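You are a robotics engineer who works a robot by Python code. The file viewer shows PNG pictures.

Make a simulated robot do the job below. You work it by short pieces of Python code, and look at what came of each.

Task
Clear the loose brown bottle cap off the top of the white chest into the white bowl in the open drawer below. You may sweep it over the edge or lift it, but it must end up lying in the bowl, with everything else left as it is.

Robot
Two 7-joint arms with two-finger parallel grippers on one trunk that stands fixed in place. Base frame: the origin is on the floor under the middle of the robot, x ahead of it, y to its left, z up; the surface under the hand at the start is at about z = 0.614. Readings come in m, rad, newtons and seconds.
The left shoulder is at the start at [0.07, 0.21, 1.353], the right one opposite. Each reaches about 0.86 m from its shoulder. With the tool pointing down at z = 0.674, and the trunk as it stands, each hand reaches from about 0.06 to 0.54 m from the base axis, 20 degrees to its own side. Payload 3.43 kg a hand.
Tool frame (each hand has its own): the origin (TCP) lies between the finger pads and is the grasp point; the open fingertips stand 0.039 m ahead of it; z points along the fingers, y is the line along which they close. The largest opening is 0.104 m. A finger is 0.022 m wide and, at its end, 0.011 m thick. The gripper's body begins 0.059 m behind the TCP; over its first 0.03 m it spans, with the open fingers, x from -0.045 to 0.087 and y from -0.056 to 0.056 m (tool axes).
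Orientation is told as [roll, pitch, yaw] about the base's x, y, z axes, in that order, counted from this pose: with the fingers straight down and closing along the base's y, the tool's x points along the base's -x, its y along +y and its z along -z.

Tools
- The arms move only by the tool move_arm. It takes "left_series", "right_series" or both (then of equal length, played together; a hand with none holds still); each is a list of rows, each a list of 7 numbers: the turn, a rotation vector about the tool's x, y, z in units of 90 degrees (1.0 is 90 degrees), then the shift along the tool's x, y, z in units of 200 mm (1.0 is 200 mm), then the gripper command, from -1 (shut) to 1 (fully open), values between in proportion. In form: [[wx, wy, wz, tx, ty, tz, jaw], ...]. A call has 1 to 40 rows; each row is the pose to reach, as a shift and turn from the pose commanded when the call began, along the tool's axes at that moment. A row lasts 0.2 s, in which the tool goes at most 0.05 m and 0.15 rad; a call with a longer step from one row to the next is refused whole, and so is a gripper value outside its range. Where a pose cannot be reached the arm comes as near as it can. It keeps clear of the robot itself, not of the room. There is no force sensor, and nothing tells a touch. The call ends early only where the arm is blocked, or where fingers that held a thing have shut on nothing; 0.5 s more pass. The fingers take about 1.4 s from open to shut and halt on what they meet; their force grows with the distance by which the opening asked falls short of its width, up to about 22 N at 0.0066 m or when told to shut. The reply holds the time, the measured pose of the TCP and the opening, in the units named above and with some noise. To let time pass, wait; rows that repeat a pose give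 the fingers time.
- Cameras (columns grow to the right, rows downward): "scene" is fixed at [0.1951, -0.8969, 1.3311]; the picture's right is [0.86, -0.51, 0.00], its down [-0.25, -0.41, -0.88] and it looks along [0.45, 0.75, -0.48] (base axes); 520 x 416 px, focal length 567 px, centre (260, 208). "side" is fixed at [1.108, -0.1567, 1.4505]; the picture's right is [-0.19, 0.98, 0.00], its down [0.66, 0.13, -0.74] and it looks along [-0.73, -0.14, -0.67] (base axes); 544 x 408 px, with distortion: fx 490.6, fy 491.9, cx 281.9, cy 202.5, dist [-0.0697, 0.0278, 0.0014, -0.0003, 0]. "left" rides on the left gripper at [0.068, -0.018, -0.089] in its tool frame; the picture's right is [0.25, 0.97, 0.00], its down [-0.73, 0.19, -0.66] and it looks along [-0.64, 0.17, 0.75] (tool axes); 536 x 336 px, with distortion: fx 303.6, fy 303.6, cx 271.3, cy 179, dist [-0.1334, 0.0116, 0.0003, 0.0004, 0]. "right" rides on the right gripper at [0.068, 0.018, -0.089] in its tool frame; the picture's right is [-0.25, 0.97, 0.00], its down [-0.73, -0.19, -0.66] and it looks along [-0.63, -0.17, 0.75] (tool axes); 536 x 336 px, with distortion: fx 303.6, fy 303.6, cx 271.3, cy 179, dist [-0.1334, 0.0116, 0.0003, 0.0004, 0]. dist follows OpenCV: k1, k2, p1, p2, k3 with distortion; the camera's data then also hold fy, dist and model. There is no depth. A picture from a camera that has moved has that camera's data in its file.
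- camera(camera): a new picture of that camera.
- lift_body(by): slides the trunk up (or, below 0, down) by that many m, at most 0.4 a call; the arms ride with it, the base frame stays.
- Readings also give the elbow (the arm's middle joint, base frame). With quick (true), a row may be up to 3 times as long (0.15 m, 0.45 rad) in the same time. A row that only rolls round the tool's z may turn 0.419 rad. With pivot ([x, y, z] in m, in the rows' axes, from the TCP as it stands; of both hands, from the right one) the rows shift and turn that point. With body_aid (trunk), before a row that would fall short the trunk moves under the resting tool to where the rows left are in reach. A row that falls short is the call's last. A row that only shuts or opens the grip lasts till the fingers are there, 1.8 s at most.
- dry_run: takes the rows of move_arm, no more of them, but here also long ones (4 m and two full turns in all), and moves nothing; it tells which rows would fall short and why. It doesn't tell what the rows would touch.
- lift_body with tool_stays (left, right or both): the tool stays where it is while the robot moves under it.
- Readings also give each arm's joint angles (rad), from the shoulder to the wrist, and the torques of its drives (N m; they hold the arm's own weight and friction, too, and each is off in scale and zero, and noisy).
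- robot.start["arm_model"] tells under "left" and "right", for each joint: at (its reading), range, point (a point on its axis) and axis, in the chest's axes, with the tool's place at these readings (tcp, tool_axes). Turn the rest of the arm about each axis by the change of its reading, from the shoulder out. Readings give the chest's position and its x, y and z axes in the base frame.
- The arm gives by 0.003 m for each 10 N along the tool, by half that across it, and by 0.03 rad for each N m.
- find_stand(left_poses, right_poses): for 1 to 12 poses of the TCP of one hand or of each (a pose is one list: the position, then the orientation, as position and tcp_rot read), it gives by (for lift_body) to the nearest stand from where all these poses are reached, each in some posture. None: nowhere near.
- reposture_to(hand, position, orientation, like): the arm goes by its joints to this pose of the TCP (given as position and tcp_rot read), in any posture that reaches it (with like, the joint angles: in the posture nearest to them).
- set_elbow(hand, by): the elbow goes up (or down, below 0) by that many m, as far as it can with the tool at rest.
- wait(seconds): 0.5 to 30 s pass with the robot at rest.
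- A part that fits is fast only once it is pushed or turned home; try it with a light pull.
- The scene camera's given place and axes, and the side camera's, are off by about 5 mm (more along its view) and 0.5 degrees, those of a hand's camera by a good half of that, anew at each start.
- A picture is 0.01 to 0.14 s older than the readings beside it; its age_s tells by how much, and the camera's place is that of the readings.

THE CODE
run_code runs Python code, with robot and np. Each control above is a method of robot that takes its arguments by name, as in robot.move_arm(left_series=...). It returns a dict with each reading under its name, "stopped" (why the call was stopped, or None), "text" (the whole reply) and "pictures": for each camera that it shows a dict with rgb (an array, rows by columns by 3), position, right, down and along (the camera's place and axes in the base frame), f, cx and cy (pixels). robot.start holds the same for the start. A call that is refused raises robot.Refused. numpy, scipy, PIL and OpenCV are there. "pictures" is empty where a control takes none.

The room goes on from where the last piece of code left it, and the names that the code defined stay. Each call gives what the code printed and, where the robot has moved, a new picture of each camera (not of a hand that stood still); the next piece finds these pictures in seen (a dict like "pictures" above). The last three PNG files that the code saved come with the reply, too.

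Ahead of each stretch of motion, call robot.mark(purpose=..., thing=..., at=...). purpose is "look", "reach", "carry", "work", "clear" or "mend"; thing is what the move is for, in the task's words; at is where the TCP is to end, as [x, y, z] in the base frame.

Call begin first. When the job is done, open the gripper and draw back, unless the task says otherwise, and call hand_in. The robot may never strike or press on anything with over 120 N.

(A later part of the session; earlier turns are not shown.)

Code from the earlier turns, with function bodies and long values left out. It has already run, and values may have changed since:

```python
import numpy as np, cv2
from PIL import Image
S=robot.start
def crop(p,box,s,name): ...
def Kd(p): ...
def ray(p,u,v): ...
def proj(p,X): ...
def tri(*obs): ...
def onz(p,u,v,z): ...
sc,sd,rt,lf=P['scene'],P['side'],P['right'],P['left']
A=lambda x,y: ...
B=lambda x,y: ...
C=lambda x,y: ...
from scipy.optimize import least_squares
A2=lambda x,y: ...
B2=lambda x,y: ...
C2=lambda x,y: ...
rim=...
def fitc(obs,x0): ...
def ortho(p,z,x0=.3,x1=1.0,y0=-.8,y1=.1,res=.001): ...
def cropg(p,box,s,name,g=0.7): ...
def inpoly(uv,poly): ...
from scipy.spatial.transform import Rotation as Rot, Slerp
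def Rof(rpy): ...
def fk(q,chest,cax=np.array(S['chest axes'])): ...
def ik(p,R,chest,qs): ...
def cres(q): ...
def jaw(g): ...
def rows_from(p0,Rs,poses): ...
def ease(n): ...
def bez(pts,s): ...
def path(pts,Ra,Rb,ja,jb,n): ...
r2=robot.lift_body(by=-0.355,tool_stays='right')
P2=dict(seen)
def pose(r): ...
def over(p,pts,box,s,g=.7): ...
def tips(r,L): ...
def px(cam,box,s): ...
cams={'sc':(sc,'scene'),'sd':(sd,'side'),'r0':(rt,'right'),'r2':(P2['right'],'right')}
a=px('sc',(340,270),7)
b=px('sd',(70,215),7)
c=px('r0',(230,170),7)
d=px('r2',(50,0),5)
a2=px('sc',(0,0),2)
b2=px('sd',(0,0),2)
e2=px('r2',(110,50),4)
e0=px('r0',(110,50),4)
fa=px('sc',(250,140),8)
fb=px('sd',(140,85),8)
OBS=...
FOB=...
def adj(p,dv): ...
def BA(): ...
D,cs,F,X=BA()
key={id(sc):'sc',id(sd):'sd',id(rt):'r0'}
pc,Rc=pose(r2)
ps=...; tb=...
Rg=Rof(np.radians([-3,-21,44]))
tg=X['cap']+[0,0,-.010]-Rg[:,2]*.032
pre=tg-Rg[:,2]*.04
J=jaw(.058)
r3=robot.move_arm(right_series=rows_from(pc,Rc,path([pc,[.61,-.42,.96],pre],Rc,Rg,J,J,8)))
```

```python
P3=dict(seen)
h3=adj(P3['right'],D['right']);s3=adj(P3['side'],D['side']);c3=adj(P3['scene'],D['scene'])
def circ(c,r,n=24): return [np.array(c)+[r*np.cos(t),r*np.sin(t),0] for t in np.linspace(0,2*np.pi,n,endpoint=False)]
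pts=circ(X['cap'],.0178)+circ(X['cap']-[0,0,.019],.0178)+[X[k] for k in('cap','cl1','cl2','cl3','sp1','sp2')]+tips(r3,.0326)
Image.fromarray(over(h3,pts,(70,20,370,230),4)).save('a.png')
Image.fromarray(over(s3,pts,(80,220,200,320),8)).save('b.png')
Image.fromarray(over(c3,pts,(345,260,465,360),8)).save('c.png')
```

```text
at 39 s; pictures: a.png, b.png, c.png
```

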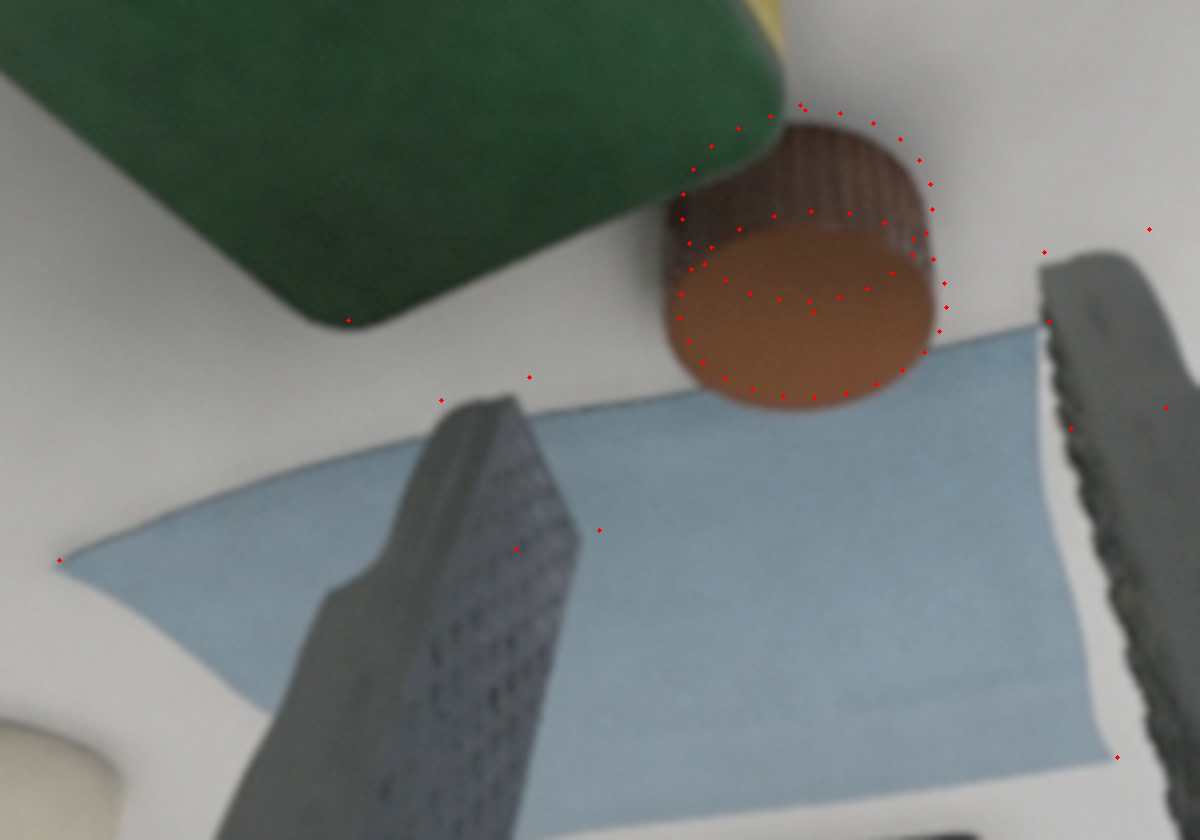

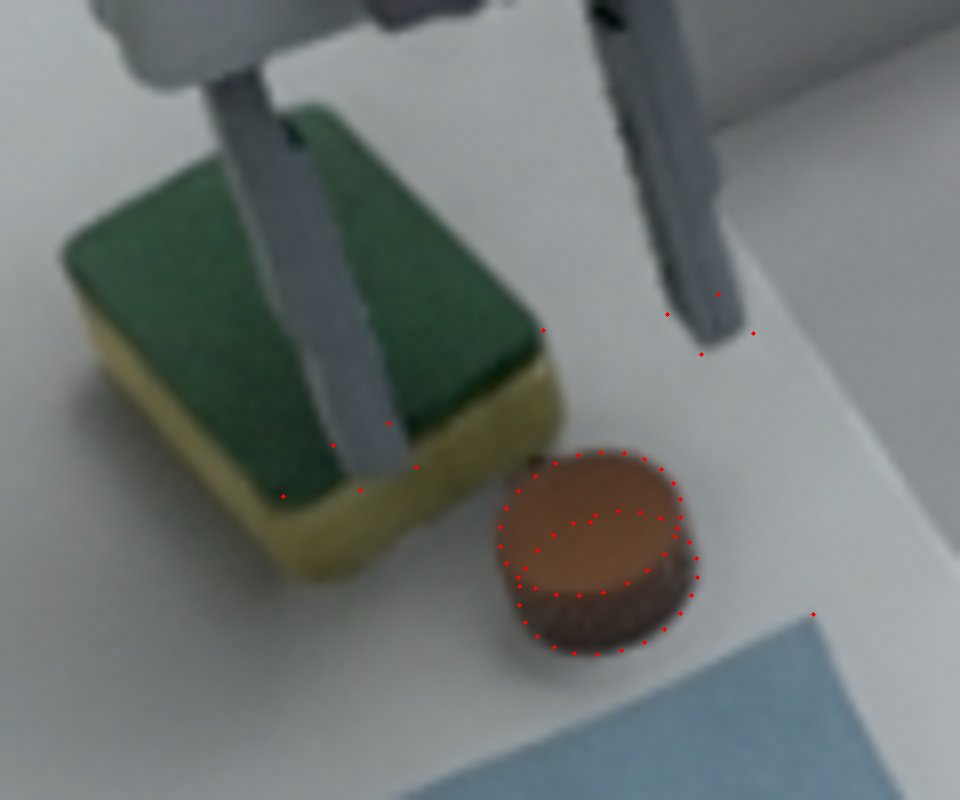

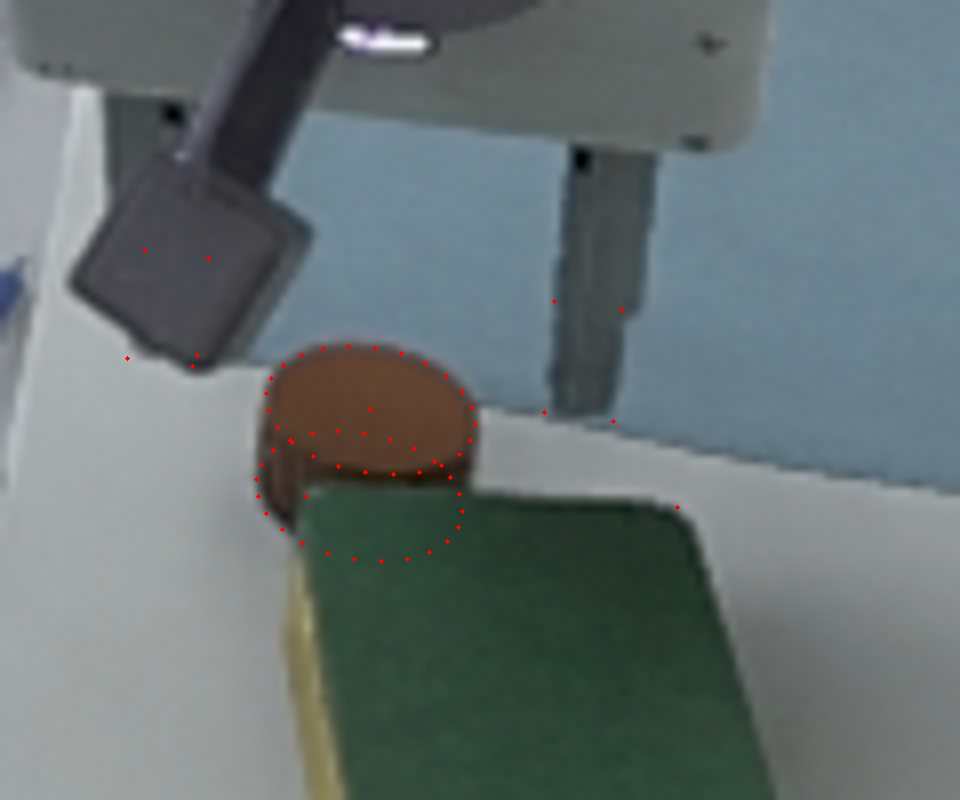

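```python
cams['r3']=(P3['right'],'right');g=px('r3',(70,20),4)
OBS['cap'].append(g(801,323));OBS['cl1'].append(g(1039,327));OBS['cl2'].append(g(1112,760));OBS['cl3'].append(g(53,567))
gs=px('sd',(80,220),8);gc=px('sc',(345,260),8)
FOB+=[(r3,1,-1,-1,gs(414,465)),(r3,1,-1,1,gs(705,352)),(r3,1,1,-1,gc(550,412))]
D,cs,F,X=BA()
tg=X['cap']+[0,0,-.010]-Rg[:,2]*(F[1]-.002)
print(tg)
robot.mark(purpose='reach',thing='brown bottle cap',at=tg.tolist())
J2=jaw(.047)
ps=path([pre,tg],Rg,Rg,J,J2,4)
ps=[(p,R,J2) for p,R,j in ps]
r4=robot.move_arm(right_series=rows_from(pre,Rg,ps))
print(r4['text'])
```

```text
rms 0.44 max 1.92 F [0.0389 0.0324 0.0106 0.0009]
scene [ 0.0052 -0.0028 -0.0026  0.0111 -0.0008  0.0017]
side [ 0.001  -0.0001 -0.0046 -0.005  -0.0063  0.0046]
right [ 0.0007 -0.0007  0.0007 -0.0014 -0.0009 -0.0007]
cap [ 0.6791 -0.4516  0.8382] [0.0009 0.0007 0.0014]
cl1 [ 0.6796 -0.4074  0.8204] [0.0009 0.0008 0.0015]
cl2 [ 0.8181 -0.2683  0.8198] [0.0014 0.0013 0.0017]
cl3 [ 0.82   -0.547   0.8225] [0.0014 0.001  0.0015]
cl4 [ 0.9579 -0.4079  0.8212] [0.0036 0.0018 0.0028]
sp2 [ 0.6929 -0.5078  0.8501] [0.0011 0.0009 0.0015]
sp1 [ 0.6428 -0.4739  0.8497] [0.0011 0.0009 0.0016]
sp3 [ 0.6414 -0.5821  0.8496] [0.0012 0.0009 0.0016]
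bluetip [ 0.8563 -0.1588  0.6184] [0.006  0.0055 0.0073]
redend [0.7448 0.0135 0.6236] [0.0077 0.0126 0.0121]
redtip [ 0.7183 -0.1098  0.6103] [0.0047 0.0064 0.008 ]
bowlb [ 0.5732 -0.3026  0.622 ] [0.0015 0.0017 0.0027]
[ 0.67013304 -0.45796338  0.85655279]
time_s: 40.8
left_position: [0.7506, 0.0891, 0.9143]
left_tcp_rot: [-0.016, -0.452, 0.195]
left_finger_gap: 0.104
left_joint angles: [1.316, -0.145, -0.251, 0.929, 0.138, -1.817, 0.314]
left_joint torques: [26.35, 1.42, 1.83, 7.6, -0.01, 0.79, -0.08]
left_elbow: [0.4154, 0.1501, 0.9374]
right_position: [0.6708, -0.4587, 0.8548]
right_tcp_rot: [-0.048, -0.364, 0.768]
right_finger_gap: 0.0464
right_joint angles: [-1.079, 2.525, 0.449, 0.806, -0.658, 0.949, 1.374]
right_joint torques: [21.17, 5.45, 3.03, -6.26, 0.66, -0.17, -0.12]
right_elbow: [0.345, -0.401, 1.1124]
right joints allow a turn about the tool's z of: [1.745, -4.712]
trunk travel left (down, up): [-0.493, 0.447]
chest position: [0.0053, -0.0009, 0.9963]
chest axes: [[1.0, 0.0, -0.0053], [0.0, 1.0, 0.0018], [0.0053, -0.0018, 1.0]]
at 41 s; pictures: scene, right, side
```

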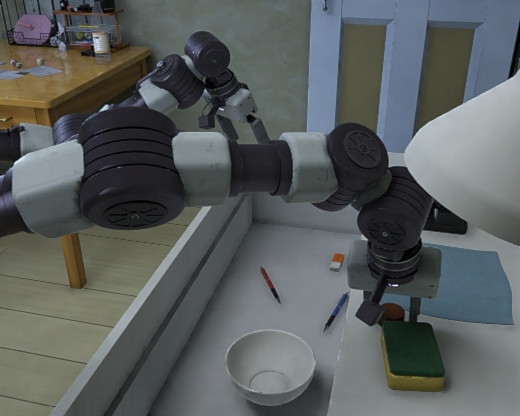

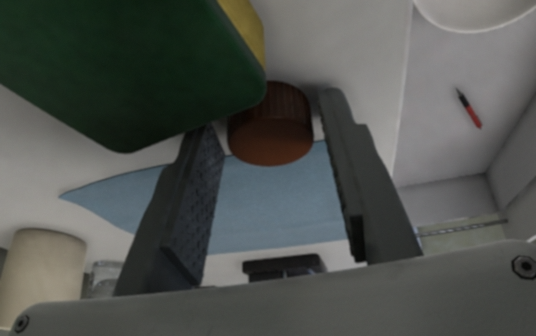

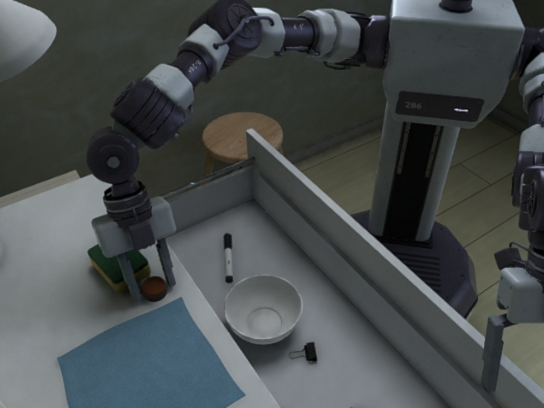

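```python
P4=dict(seen)
h4=adj(P4['right'],D['right']);s4=adj(P4['side'],D['side'])
def tips2(r,L):
    p,R=pose(r);g=r['right_finger_gap']/2+F[3]
    return [p+R@[x,sy*g,L] for x in(-F[2],F[2]) for sy in(-1,1)]
pts=circ(X['cap'],.0178)+circ(X['cap']-[0,0,.019],.0178)+tips2(r4,.030)+tips2(r4,.026)
print(np.round(tips2(r4,.030),4))
Image.fromarray(over(h4,pts,(170,60,380,200),6)).save('a.png')
Image.fromarray(np.hstack([over(s4,pts,(110,245,190,315),9),over(s4,[],(110,245,190,315),9)])).save('b.png')
```

```text
[[ 0.703  -0.463   0.8317]
 [ 0.6702 -0.4278  0.8295]
 [ 0.6887 -0.4768  0.8241]
 [ 0.6559 -0.4416  0.8219]]
at 41 s; pictures: a.png, b.png
```

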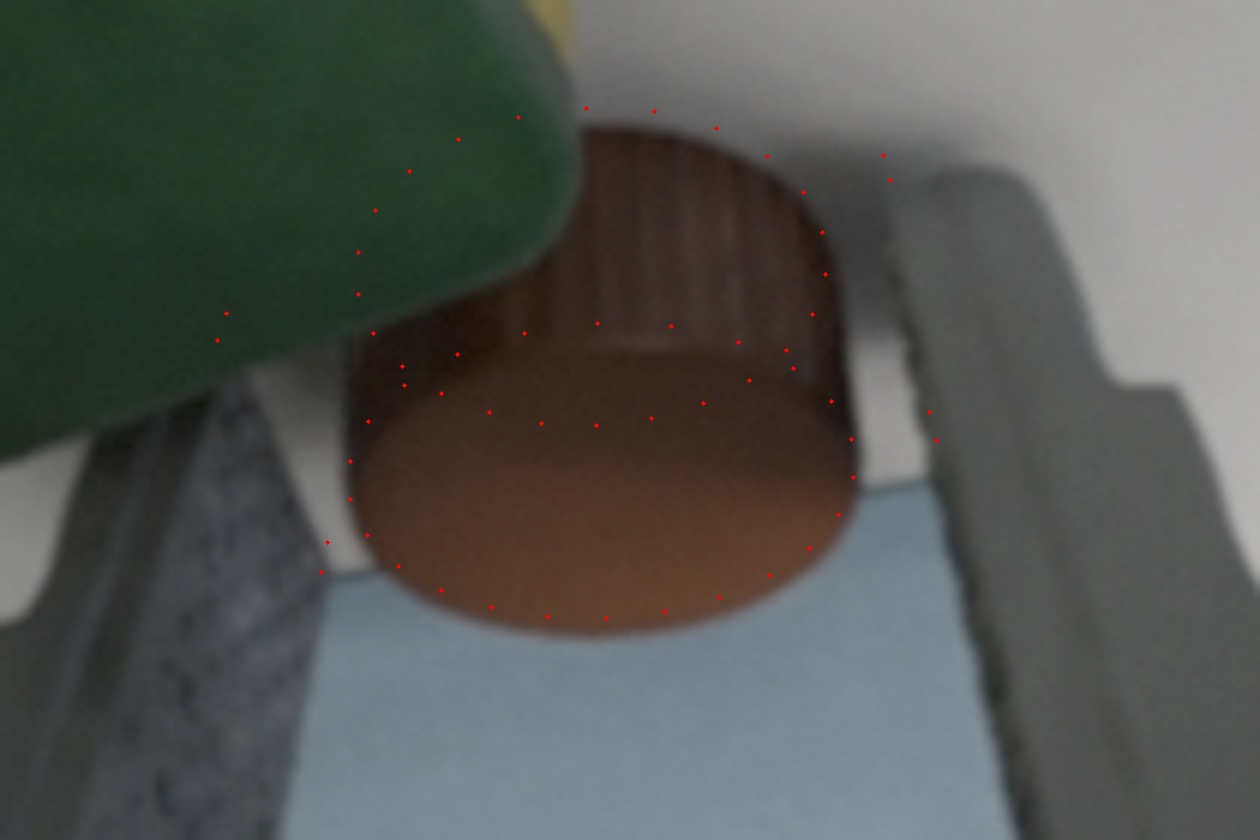

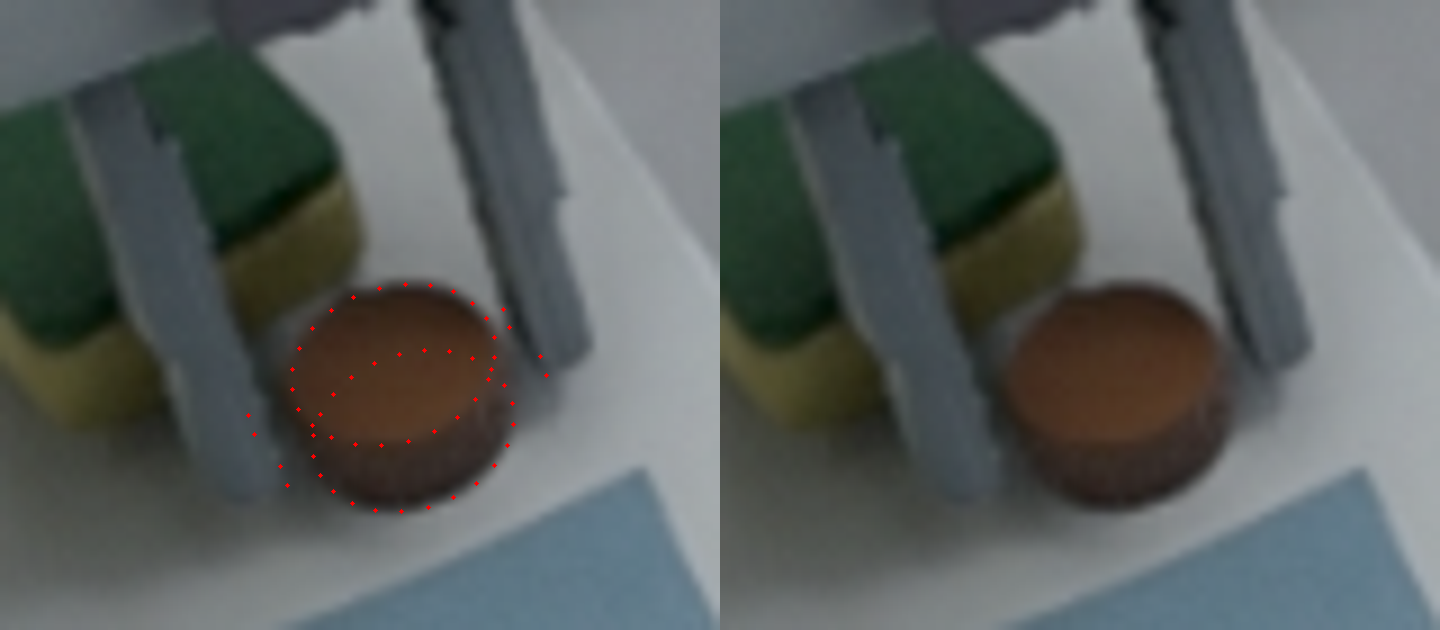

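```python
tg2=tg+Rg[:,2]*.003
robot.mark(purpose='reach',thing='brown bottle cap',at=tg2.tolist())
r5=robot.move_arm(right_series=rows_from(tg,Rg,[(tg2,Rg,jaw(.039)),(tg2,Rg,jaw(.026))]))
print(r5['text'])
```

```text
time_s: 43.0
left_position: [0.7505, 0.0893, 0.9143]
left_tcp_rot: [-0.016, -0.452, 0.195]
left_finger_gap: 0.104
left_joint angles: [1.316, -0.145, -0.251, 0.929, 0.138, -1.815, 0.314]
left_joint torques: [26.7, 1.22, 1.97, 7.39, -0.05, 0.8, -0.12]
left_elbow: [0.4154, 0.1501, 0.9374]
right_position: [0.6723, -0.4579, 0.8518]
right_tcp_rot: [-0.049, -0.366, 0.768]
right_finger_gap: 0.0381
right_joint angles: [-1.084, 2.525, 0.452, 0.805, -0.654, 0.948, 1.375]
right_joint torques: [20.8, 5.25, 2.76, -6.27, 0.56, -0.05, -0.17]
right_elbow: [0.3445, -0.4044, 1.1124]
right joints allow a turn about the tool's z of: [1.745, -4.712]
trunk travel left (down, up): [-0.493, 0.447]
chest position: [0.0051, -0.0008, 0.9963]
chest axes: [[1.0, 0.0, -0.0051], [0.0, 1.0, 0.0017], [0.0051, -0.0017, 1.0]]
at 43 s; pictures: scene, right, side
```

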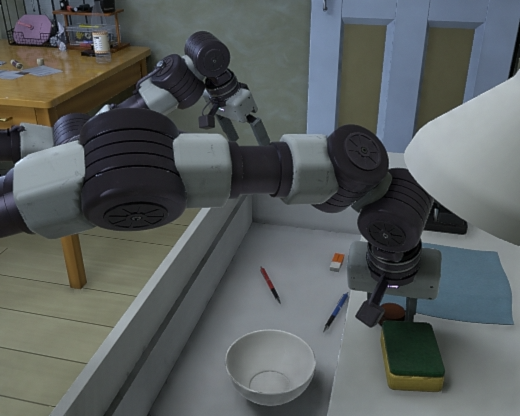

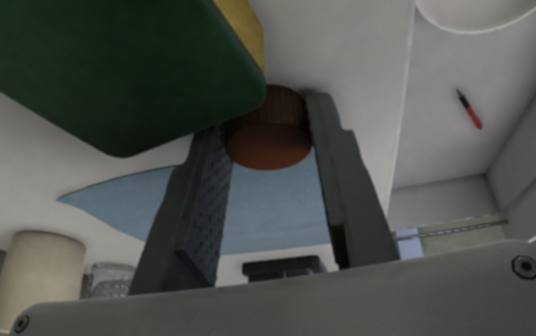

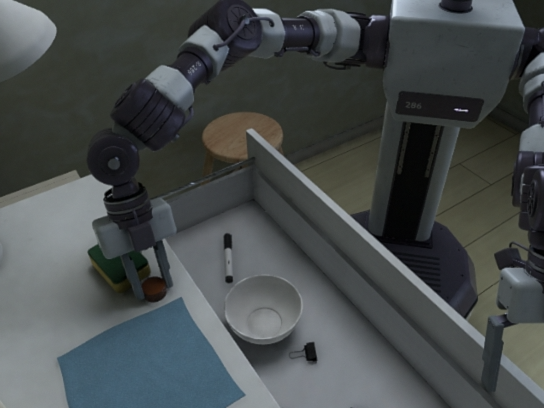

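```python
P5=dict(seen)
Image.fromarray(over(P5['right'],[],(170,60,380,200),6)).save('a.png')
Image.fromarray(over(P5['side'],[],(110,245,190,315),9)).save('b.png')
bw,_=fitc([(cs[key[id(p)]],u,v) for p,u,v in rim],[.58,-.3,.68,.07]);print('bowl',bw)
Ab=px(cs['sc'],(210,310),8);Bb=px(cs['sd'],(205,255),8)
print('floor',fitc([Ab(480,489),Ab(316,600),Ab(360,528),Ab(590,522),Ab(636,572),Bb(480,423),Bb(613,530),Bb(342,530),Bb(575,455),Bb(390,449),Bb(380,632)],[.57,-.3,.62,.03]))
E1=onz(cs['sd'],116,166,.819);E2=onz(cs['sd'],278,406,.819);e=(E2-E1)/np.linalg.norm(E2-E1);nn=np.array([e[1],-e[0],0]);print(E1,E2,nn)
p5,R5=pose(r5)
off=X['cap']-[0,0,.0195]-p5   # TCP -> cap's bottom centre
tb=np.array([bw[0],bw[1],.627])-off
print('tb',tb,'bowl n',(np.r_[bw[:2],0]-E1)@nn)
ctrl=[tg2,tg2+[-.012,-.002,.085],[tb[0]+.005,tb[1]-.005,.97],[tb[0]-.012,tb[1]+.012,.88],[tb[0],tb[1],.76],tb]
JG=jaw(.026)
ps=path(ctrl,Rg,Rg,JG,JG,17)
for p,R,j in ps:
    c_=p+off;b_=p+R@[.087,-.056,-.059];b2_=p+R@[0,-.056,-.059];w=p-R[:,2]*.2
    print(p.round(3),'cap n,z',round((c_-E1)@nn,3),round(c_[2],3),'body',round((b_-E1)@nn,3),round(b_[2],3),'wrist',w.round(3),round((w-E1)@nn,3))
print(robot.dry_run(right_series=rows_from(tg2,Rg,ps))['text'])
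```

```text
bowl [ 0.5729 -0.3032  0.6807  0.0733]
floor (array([ 0.5732, -0.3028,  0.6229,  0.0345]), array([-0.0001,  0.    , -0.0004, -0.    ,  0.0005,  0.0002, -0.0002,
       -0.0011,  0.0004,  0.0004,  0.0004]))
[ 0.3852 -0.6582  0.819 ] [ 0.8251 -0.2211  0.819 ] [ 0.70484561 -0.70936075  0.        ]
tb [ 0.56613678 -0.30954889  0.66008582] bowl n -0.11952354480884969
[ 0.669 -0.457  0.863] cap n,z 0.058 0.83 body 0.109 0.889 wrist [ 0.611 -0.499  1.049] 0.046
[ 0.665 -0.453  0.877] cap n,z 0.052 0.843 body 0.104 0.903 wrist [ 0.606 -0.496  1.063] 0.041
[ 0.658 -0.445  0.892] cap n,z 0.041 0.859 body 0.092 0.919 wrist [ 0.599 -0.487  1.079] 0.029
[ 0.647 -0.43   0.907] cap n,z 0.023 0.873 body 0.074 0.933 wrist [ 0.588 -0.473  1.093] 0.011
[ 0.632 -0.41   0.917] cap n,z -0.001 0.884 body 0.05 0.944 wrist [ 0.574 -0.453  1.103] -0.013
[ 0.617 -0.387  0.921] cap n,z -0.029 0.888 body 0.022 0.947 wrist [ 0.558 -0.43   1.107] -0.04
[ 0.601 -0.364  0.916] cap n,z -0.056 0.883 body -0.005 0.942 wrist [ 0.542 -0.407  1.102] -0.068
[ 0.587 -0.344  0.901] cap n,z -0.08 0.868 body -0.029 0.928 wrist [ 0.529 -0.386  1.088] -0.092
[ 0.577 -0.328  0.878] cap n,z -0.099 0.845 body -0.048 0.905 wrist [ 0.518 -0.37   1.065] -0.111
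[ 0.57  -0.317  0.849] cap n,z -0.111 0.816 body -0.06 0.875 wrist [ 0.511 -0.359  1.035] -0.123
[ 0.566 -0.311  0.815] cap n,z -0.118 0.781 body -0.067 0.841 wrist [ 0.507 -0.353  1.001] -0.13
[ 0.565 -0.309  0.779] cap n,z -0.121 0.746 body -0.07 0.806 wrist [ 0.506 -0.351  0.966] -0.133
[ 0.565 -0.308  0.745] cap n,z -0.121 0.712 body -0.07 0.772 wrist [ 0.506 -0.35   0.931] -0.133
[ 0.565 -0.309  0.715] cap n,z -0.121 0.682 body -0.07 0.741 wrist [ 0.507 -0.351  0.901] -0.132
[ 0.566 -0.309  0.69 ] cap n,z -0.12 0.657 body -0.069 0.716 wrist [ 0.507 -0.351  0.876] -0.132
[ 0.566 -0.309  0.671] cap n,z -0.12 0.638 body -0.069 0.698 wrist [ 0.507 -0.352  0.858] -0.131
[ 0.566 -0.31   0.66 ] cap n,z -0.12 0.627 body -0.068 0.687 wrist [ 0.507 -0.352  0.847] -0.131
every row is in reach
at 48 s; pictures: scene, side, a.png, b.png
```

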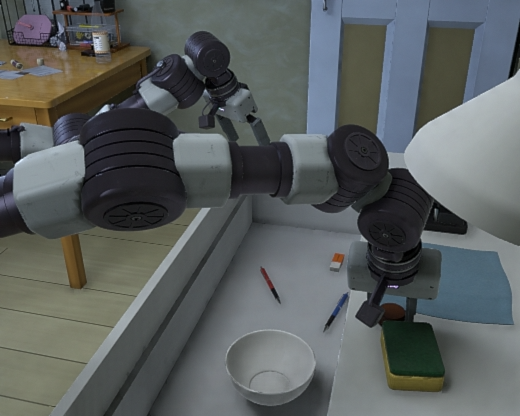

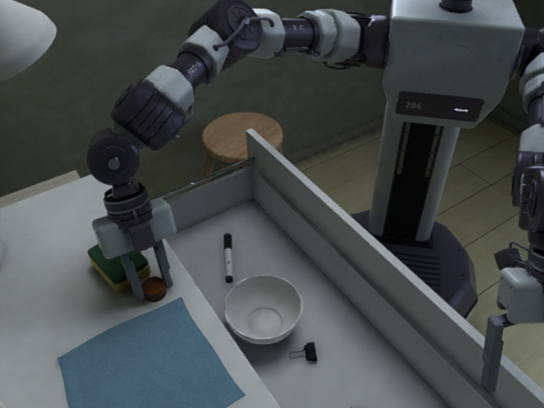

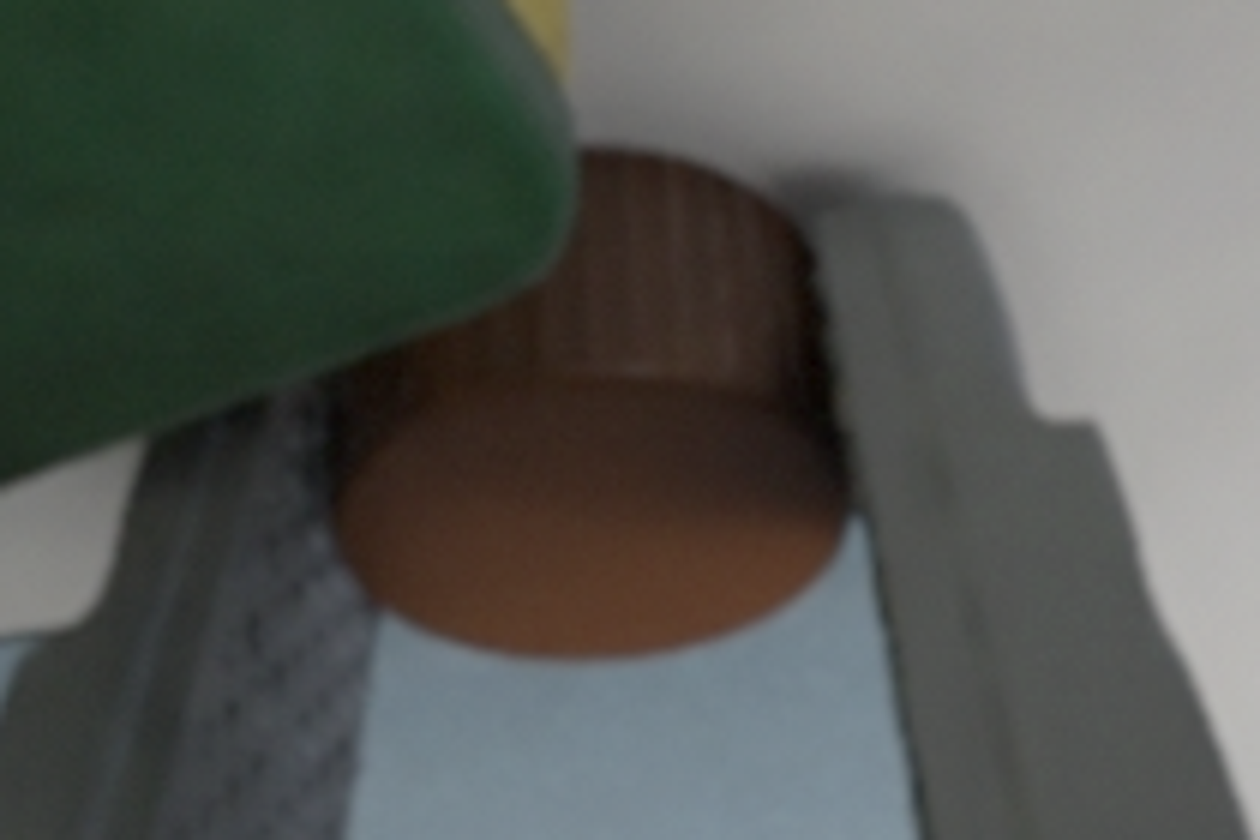

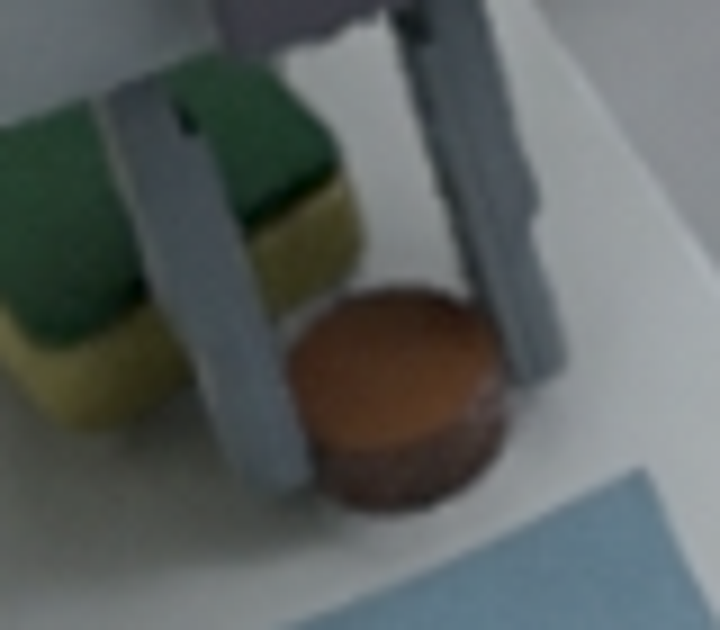

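```python
robot.mark(purpose='carry',thing='brown bottle cap',at=tb.tolist())
r6=robot.move_arm(right_series=rows_from(tg2,Rg,ps))
print(r6['text'])
```

```text
time_s: 53.6
left_position: [0.7504, 0.0892, 0.9142]
left_tcp_rot: [-0.016, -0.452, 0.195]
left_finger_gap: 0.104
left_joint angles: [1.314, -0.145, -0.253, 0.927, 0.138, -1.813, 0.316]
left_joint torques: [26.62, 1.52, 1.9, 7.36, -0.04, 0.83, -0.12]
left_elbow: [0.4167, 0.1513, 0.9373]
right_position: [0.5685, -0.3107, 0.6585]
right_tcp_rot: [-0.05, -0.366, 0.766]
right_finger_gap: 0.0381
right_joint angles: [-1.154, 2.475, 0.353, 1.679, -0.246, 0.108, 1.801]
right_joint torques: [17.73, 4.48, 4.27, -3.51, 0.88, -0.15, -0.2]
right_elbow: [0.3419, -0.4206, 1.091]
right joints allow a turn about the tool's z of: [1.047, -4.887]
trunk travel left (down, up): [-0.493, 0.447]
chest position: [0.0037, -0.0017, 0.997]
chest axes: [[1.0, 0.0, -0.0049], [0.0, 1.0, 0.0015], [0.0049, -0.0015, 1.0]]
at 54 s; pictures: scene, right, side
```

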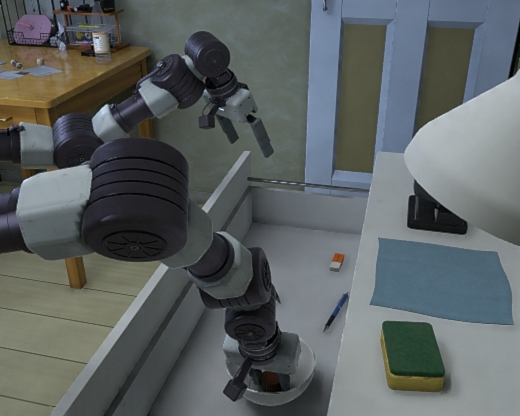

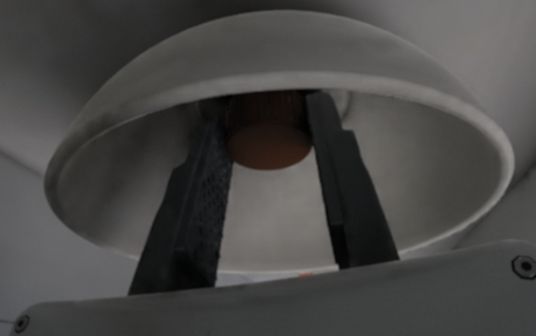

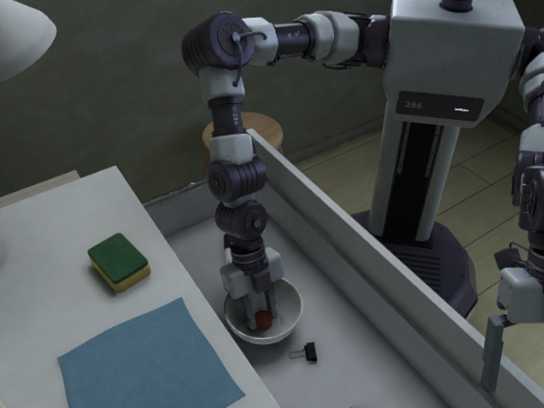

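```python
pe=np.array([.53,-.315,.94])
t1=tb+[0,0,.0015]
up=path([t1,t1+[-.01,-.008,.12],pe],Rg,Rg,0,0,9)
up=[(p,R,jaw(np.interp(p[2],[.69,.90],[.047,.104]))) for p,R,j in up]
ps=[(tb,Rg,jaw(.047))]+up
rows=rows_from(tb,Rg,ps)
t=robot.dry_run(right_series=rows)['text'];print(t)
if 'every row' in t:
    robot.mark(purpose='clear',thing='brown bottle cap',at=pe.tolist())
    r7=robot.move_arm(right_series=rows);print(r7['text'])
```

```text
every row is in reach
time_s: 59.2
left_position: [0.7503, 0.0893, 0.9143]
left_tcp_rot: [-0.016, -0.452, 0.195]
left_finger_gap: 0.104
left_joint angles: [1.316, -0.145, -0.251, 0.922, 0.138, -1.812, 0.316]
left_joint torques: [26.66, 1.58, 1.99, 7.71, -0.03, 0.8, -0.1]
left_elbow: [0.4165, 0.1512, 0.9384]
right_position: [0.5318, -0.3158, 0.9387]
right_tcp_rot: [-0.056, -0.366, 0.765]
right_finger_gap: 0.1041
right_joint angles: [-0.475, 2.386, 0.496, 1.82, -0.796, 0.539, 1.819]
right_joint torques: [13.12, 9.2, 5.5, -5.61, 0.75, -0.24, -0.17]
right_elbow: [0.2186, -0.4432, 1.2219]
right joints allow a turn about the tool's z of: [1.222, -4.887]
trunk travel left (down, up): [-0.493, 0.447]
chest position: [0.0042, -0.0021, 0.9984]
chest axes: [[1.0, 0.0, -0.0043], [0.0, 1.0, 0.0013], [0.0043, -0.0013, 1.0]]
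at 60 s; pictures: scene, right, side
```

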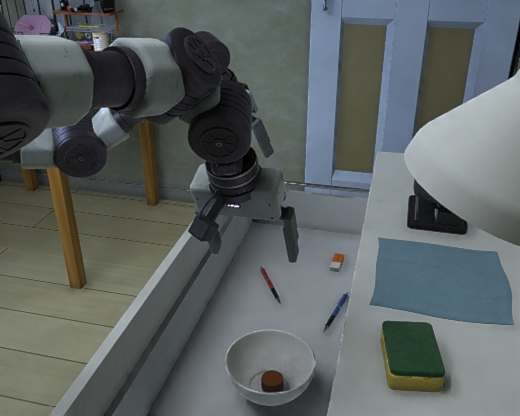

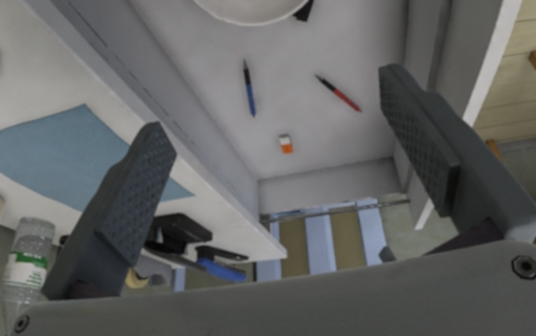

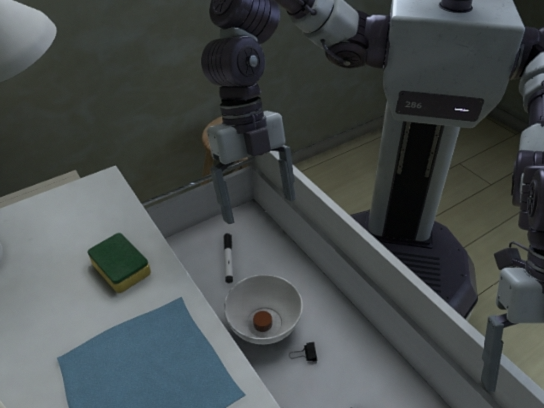

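Request:
hand_in()

```text
Handed in.
```

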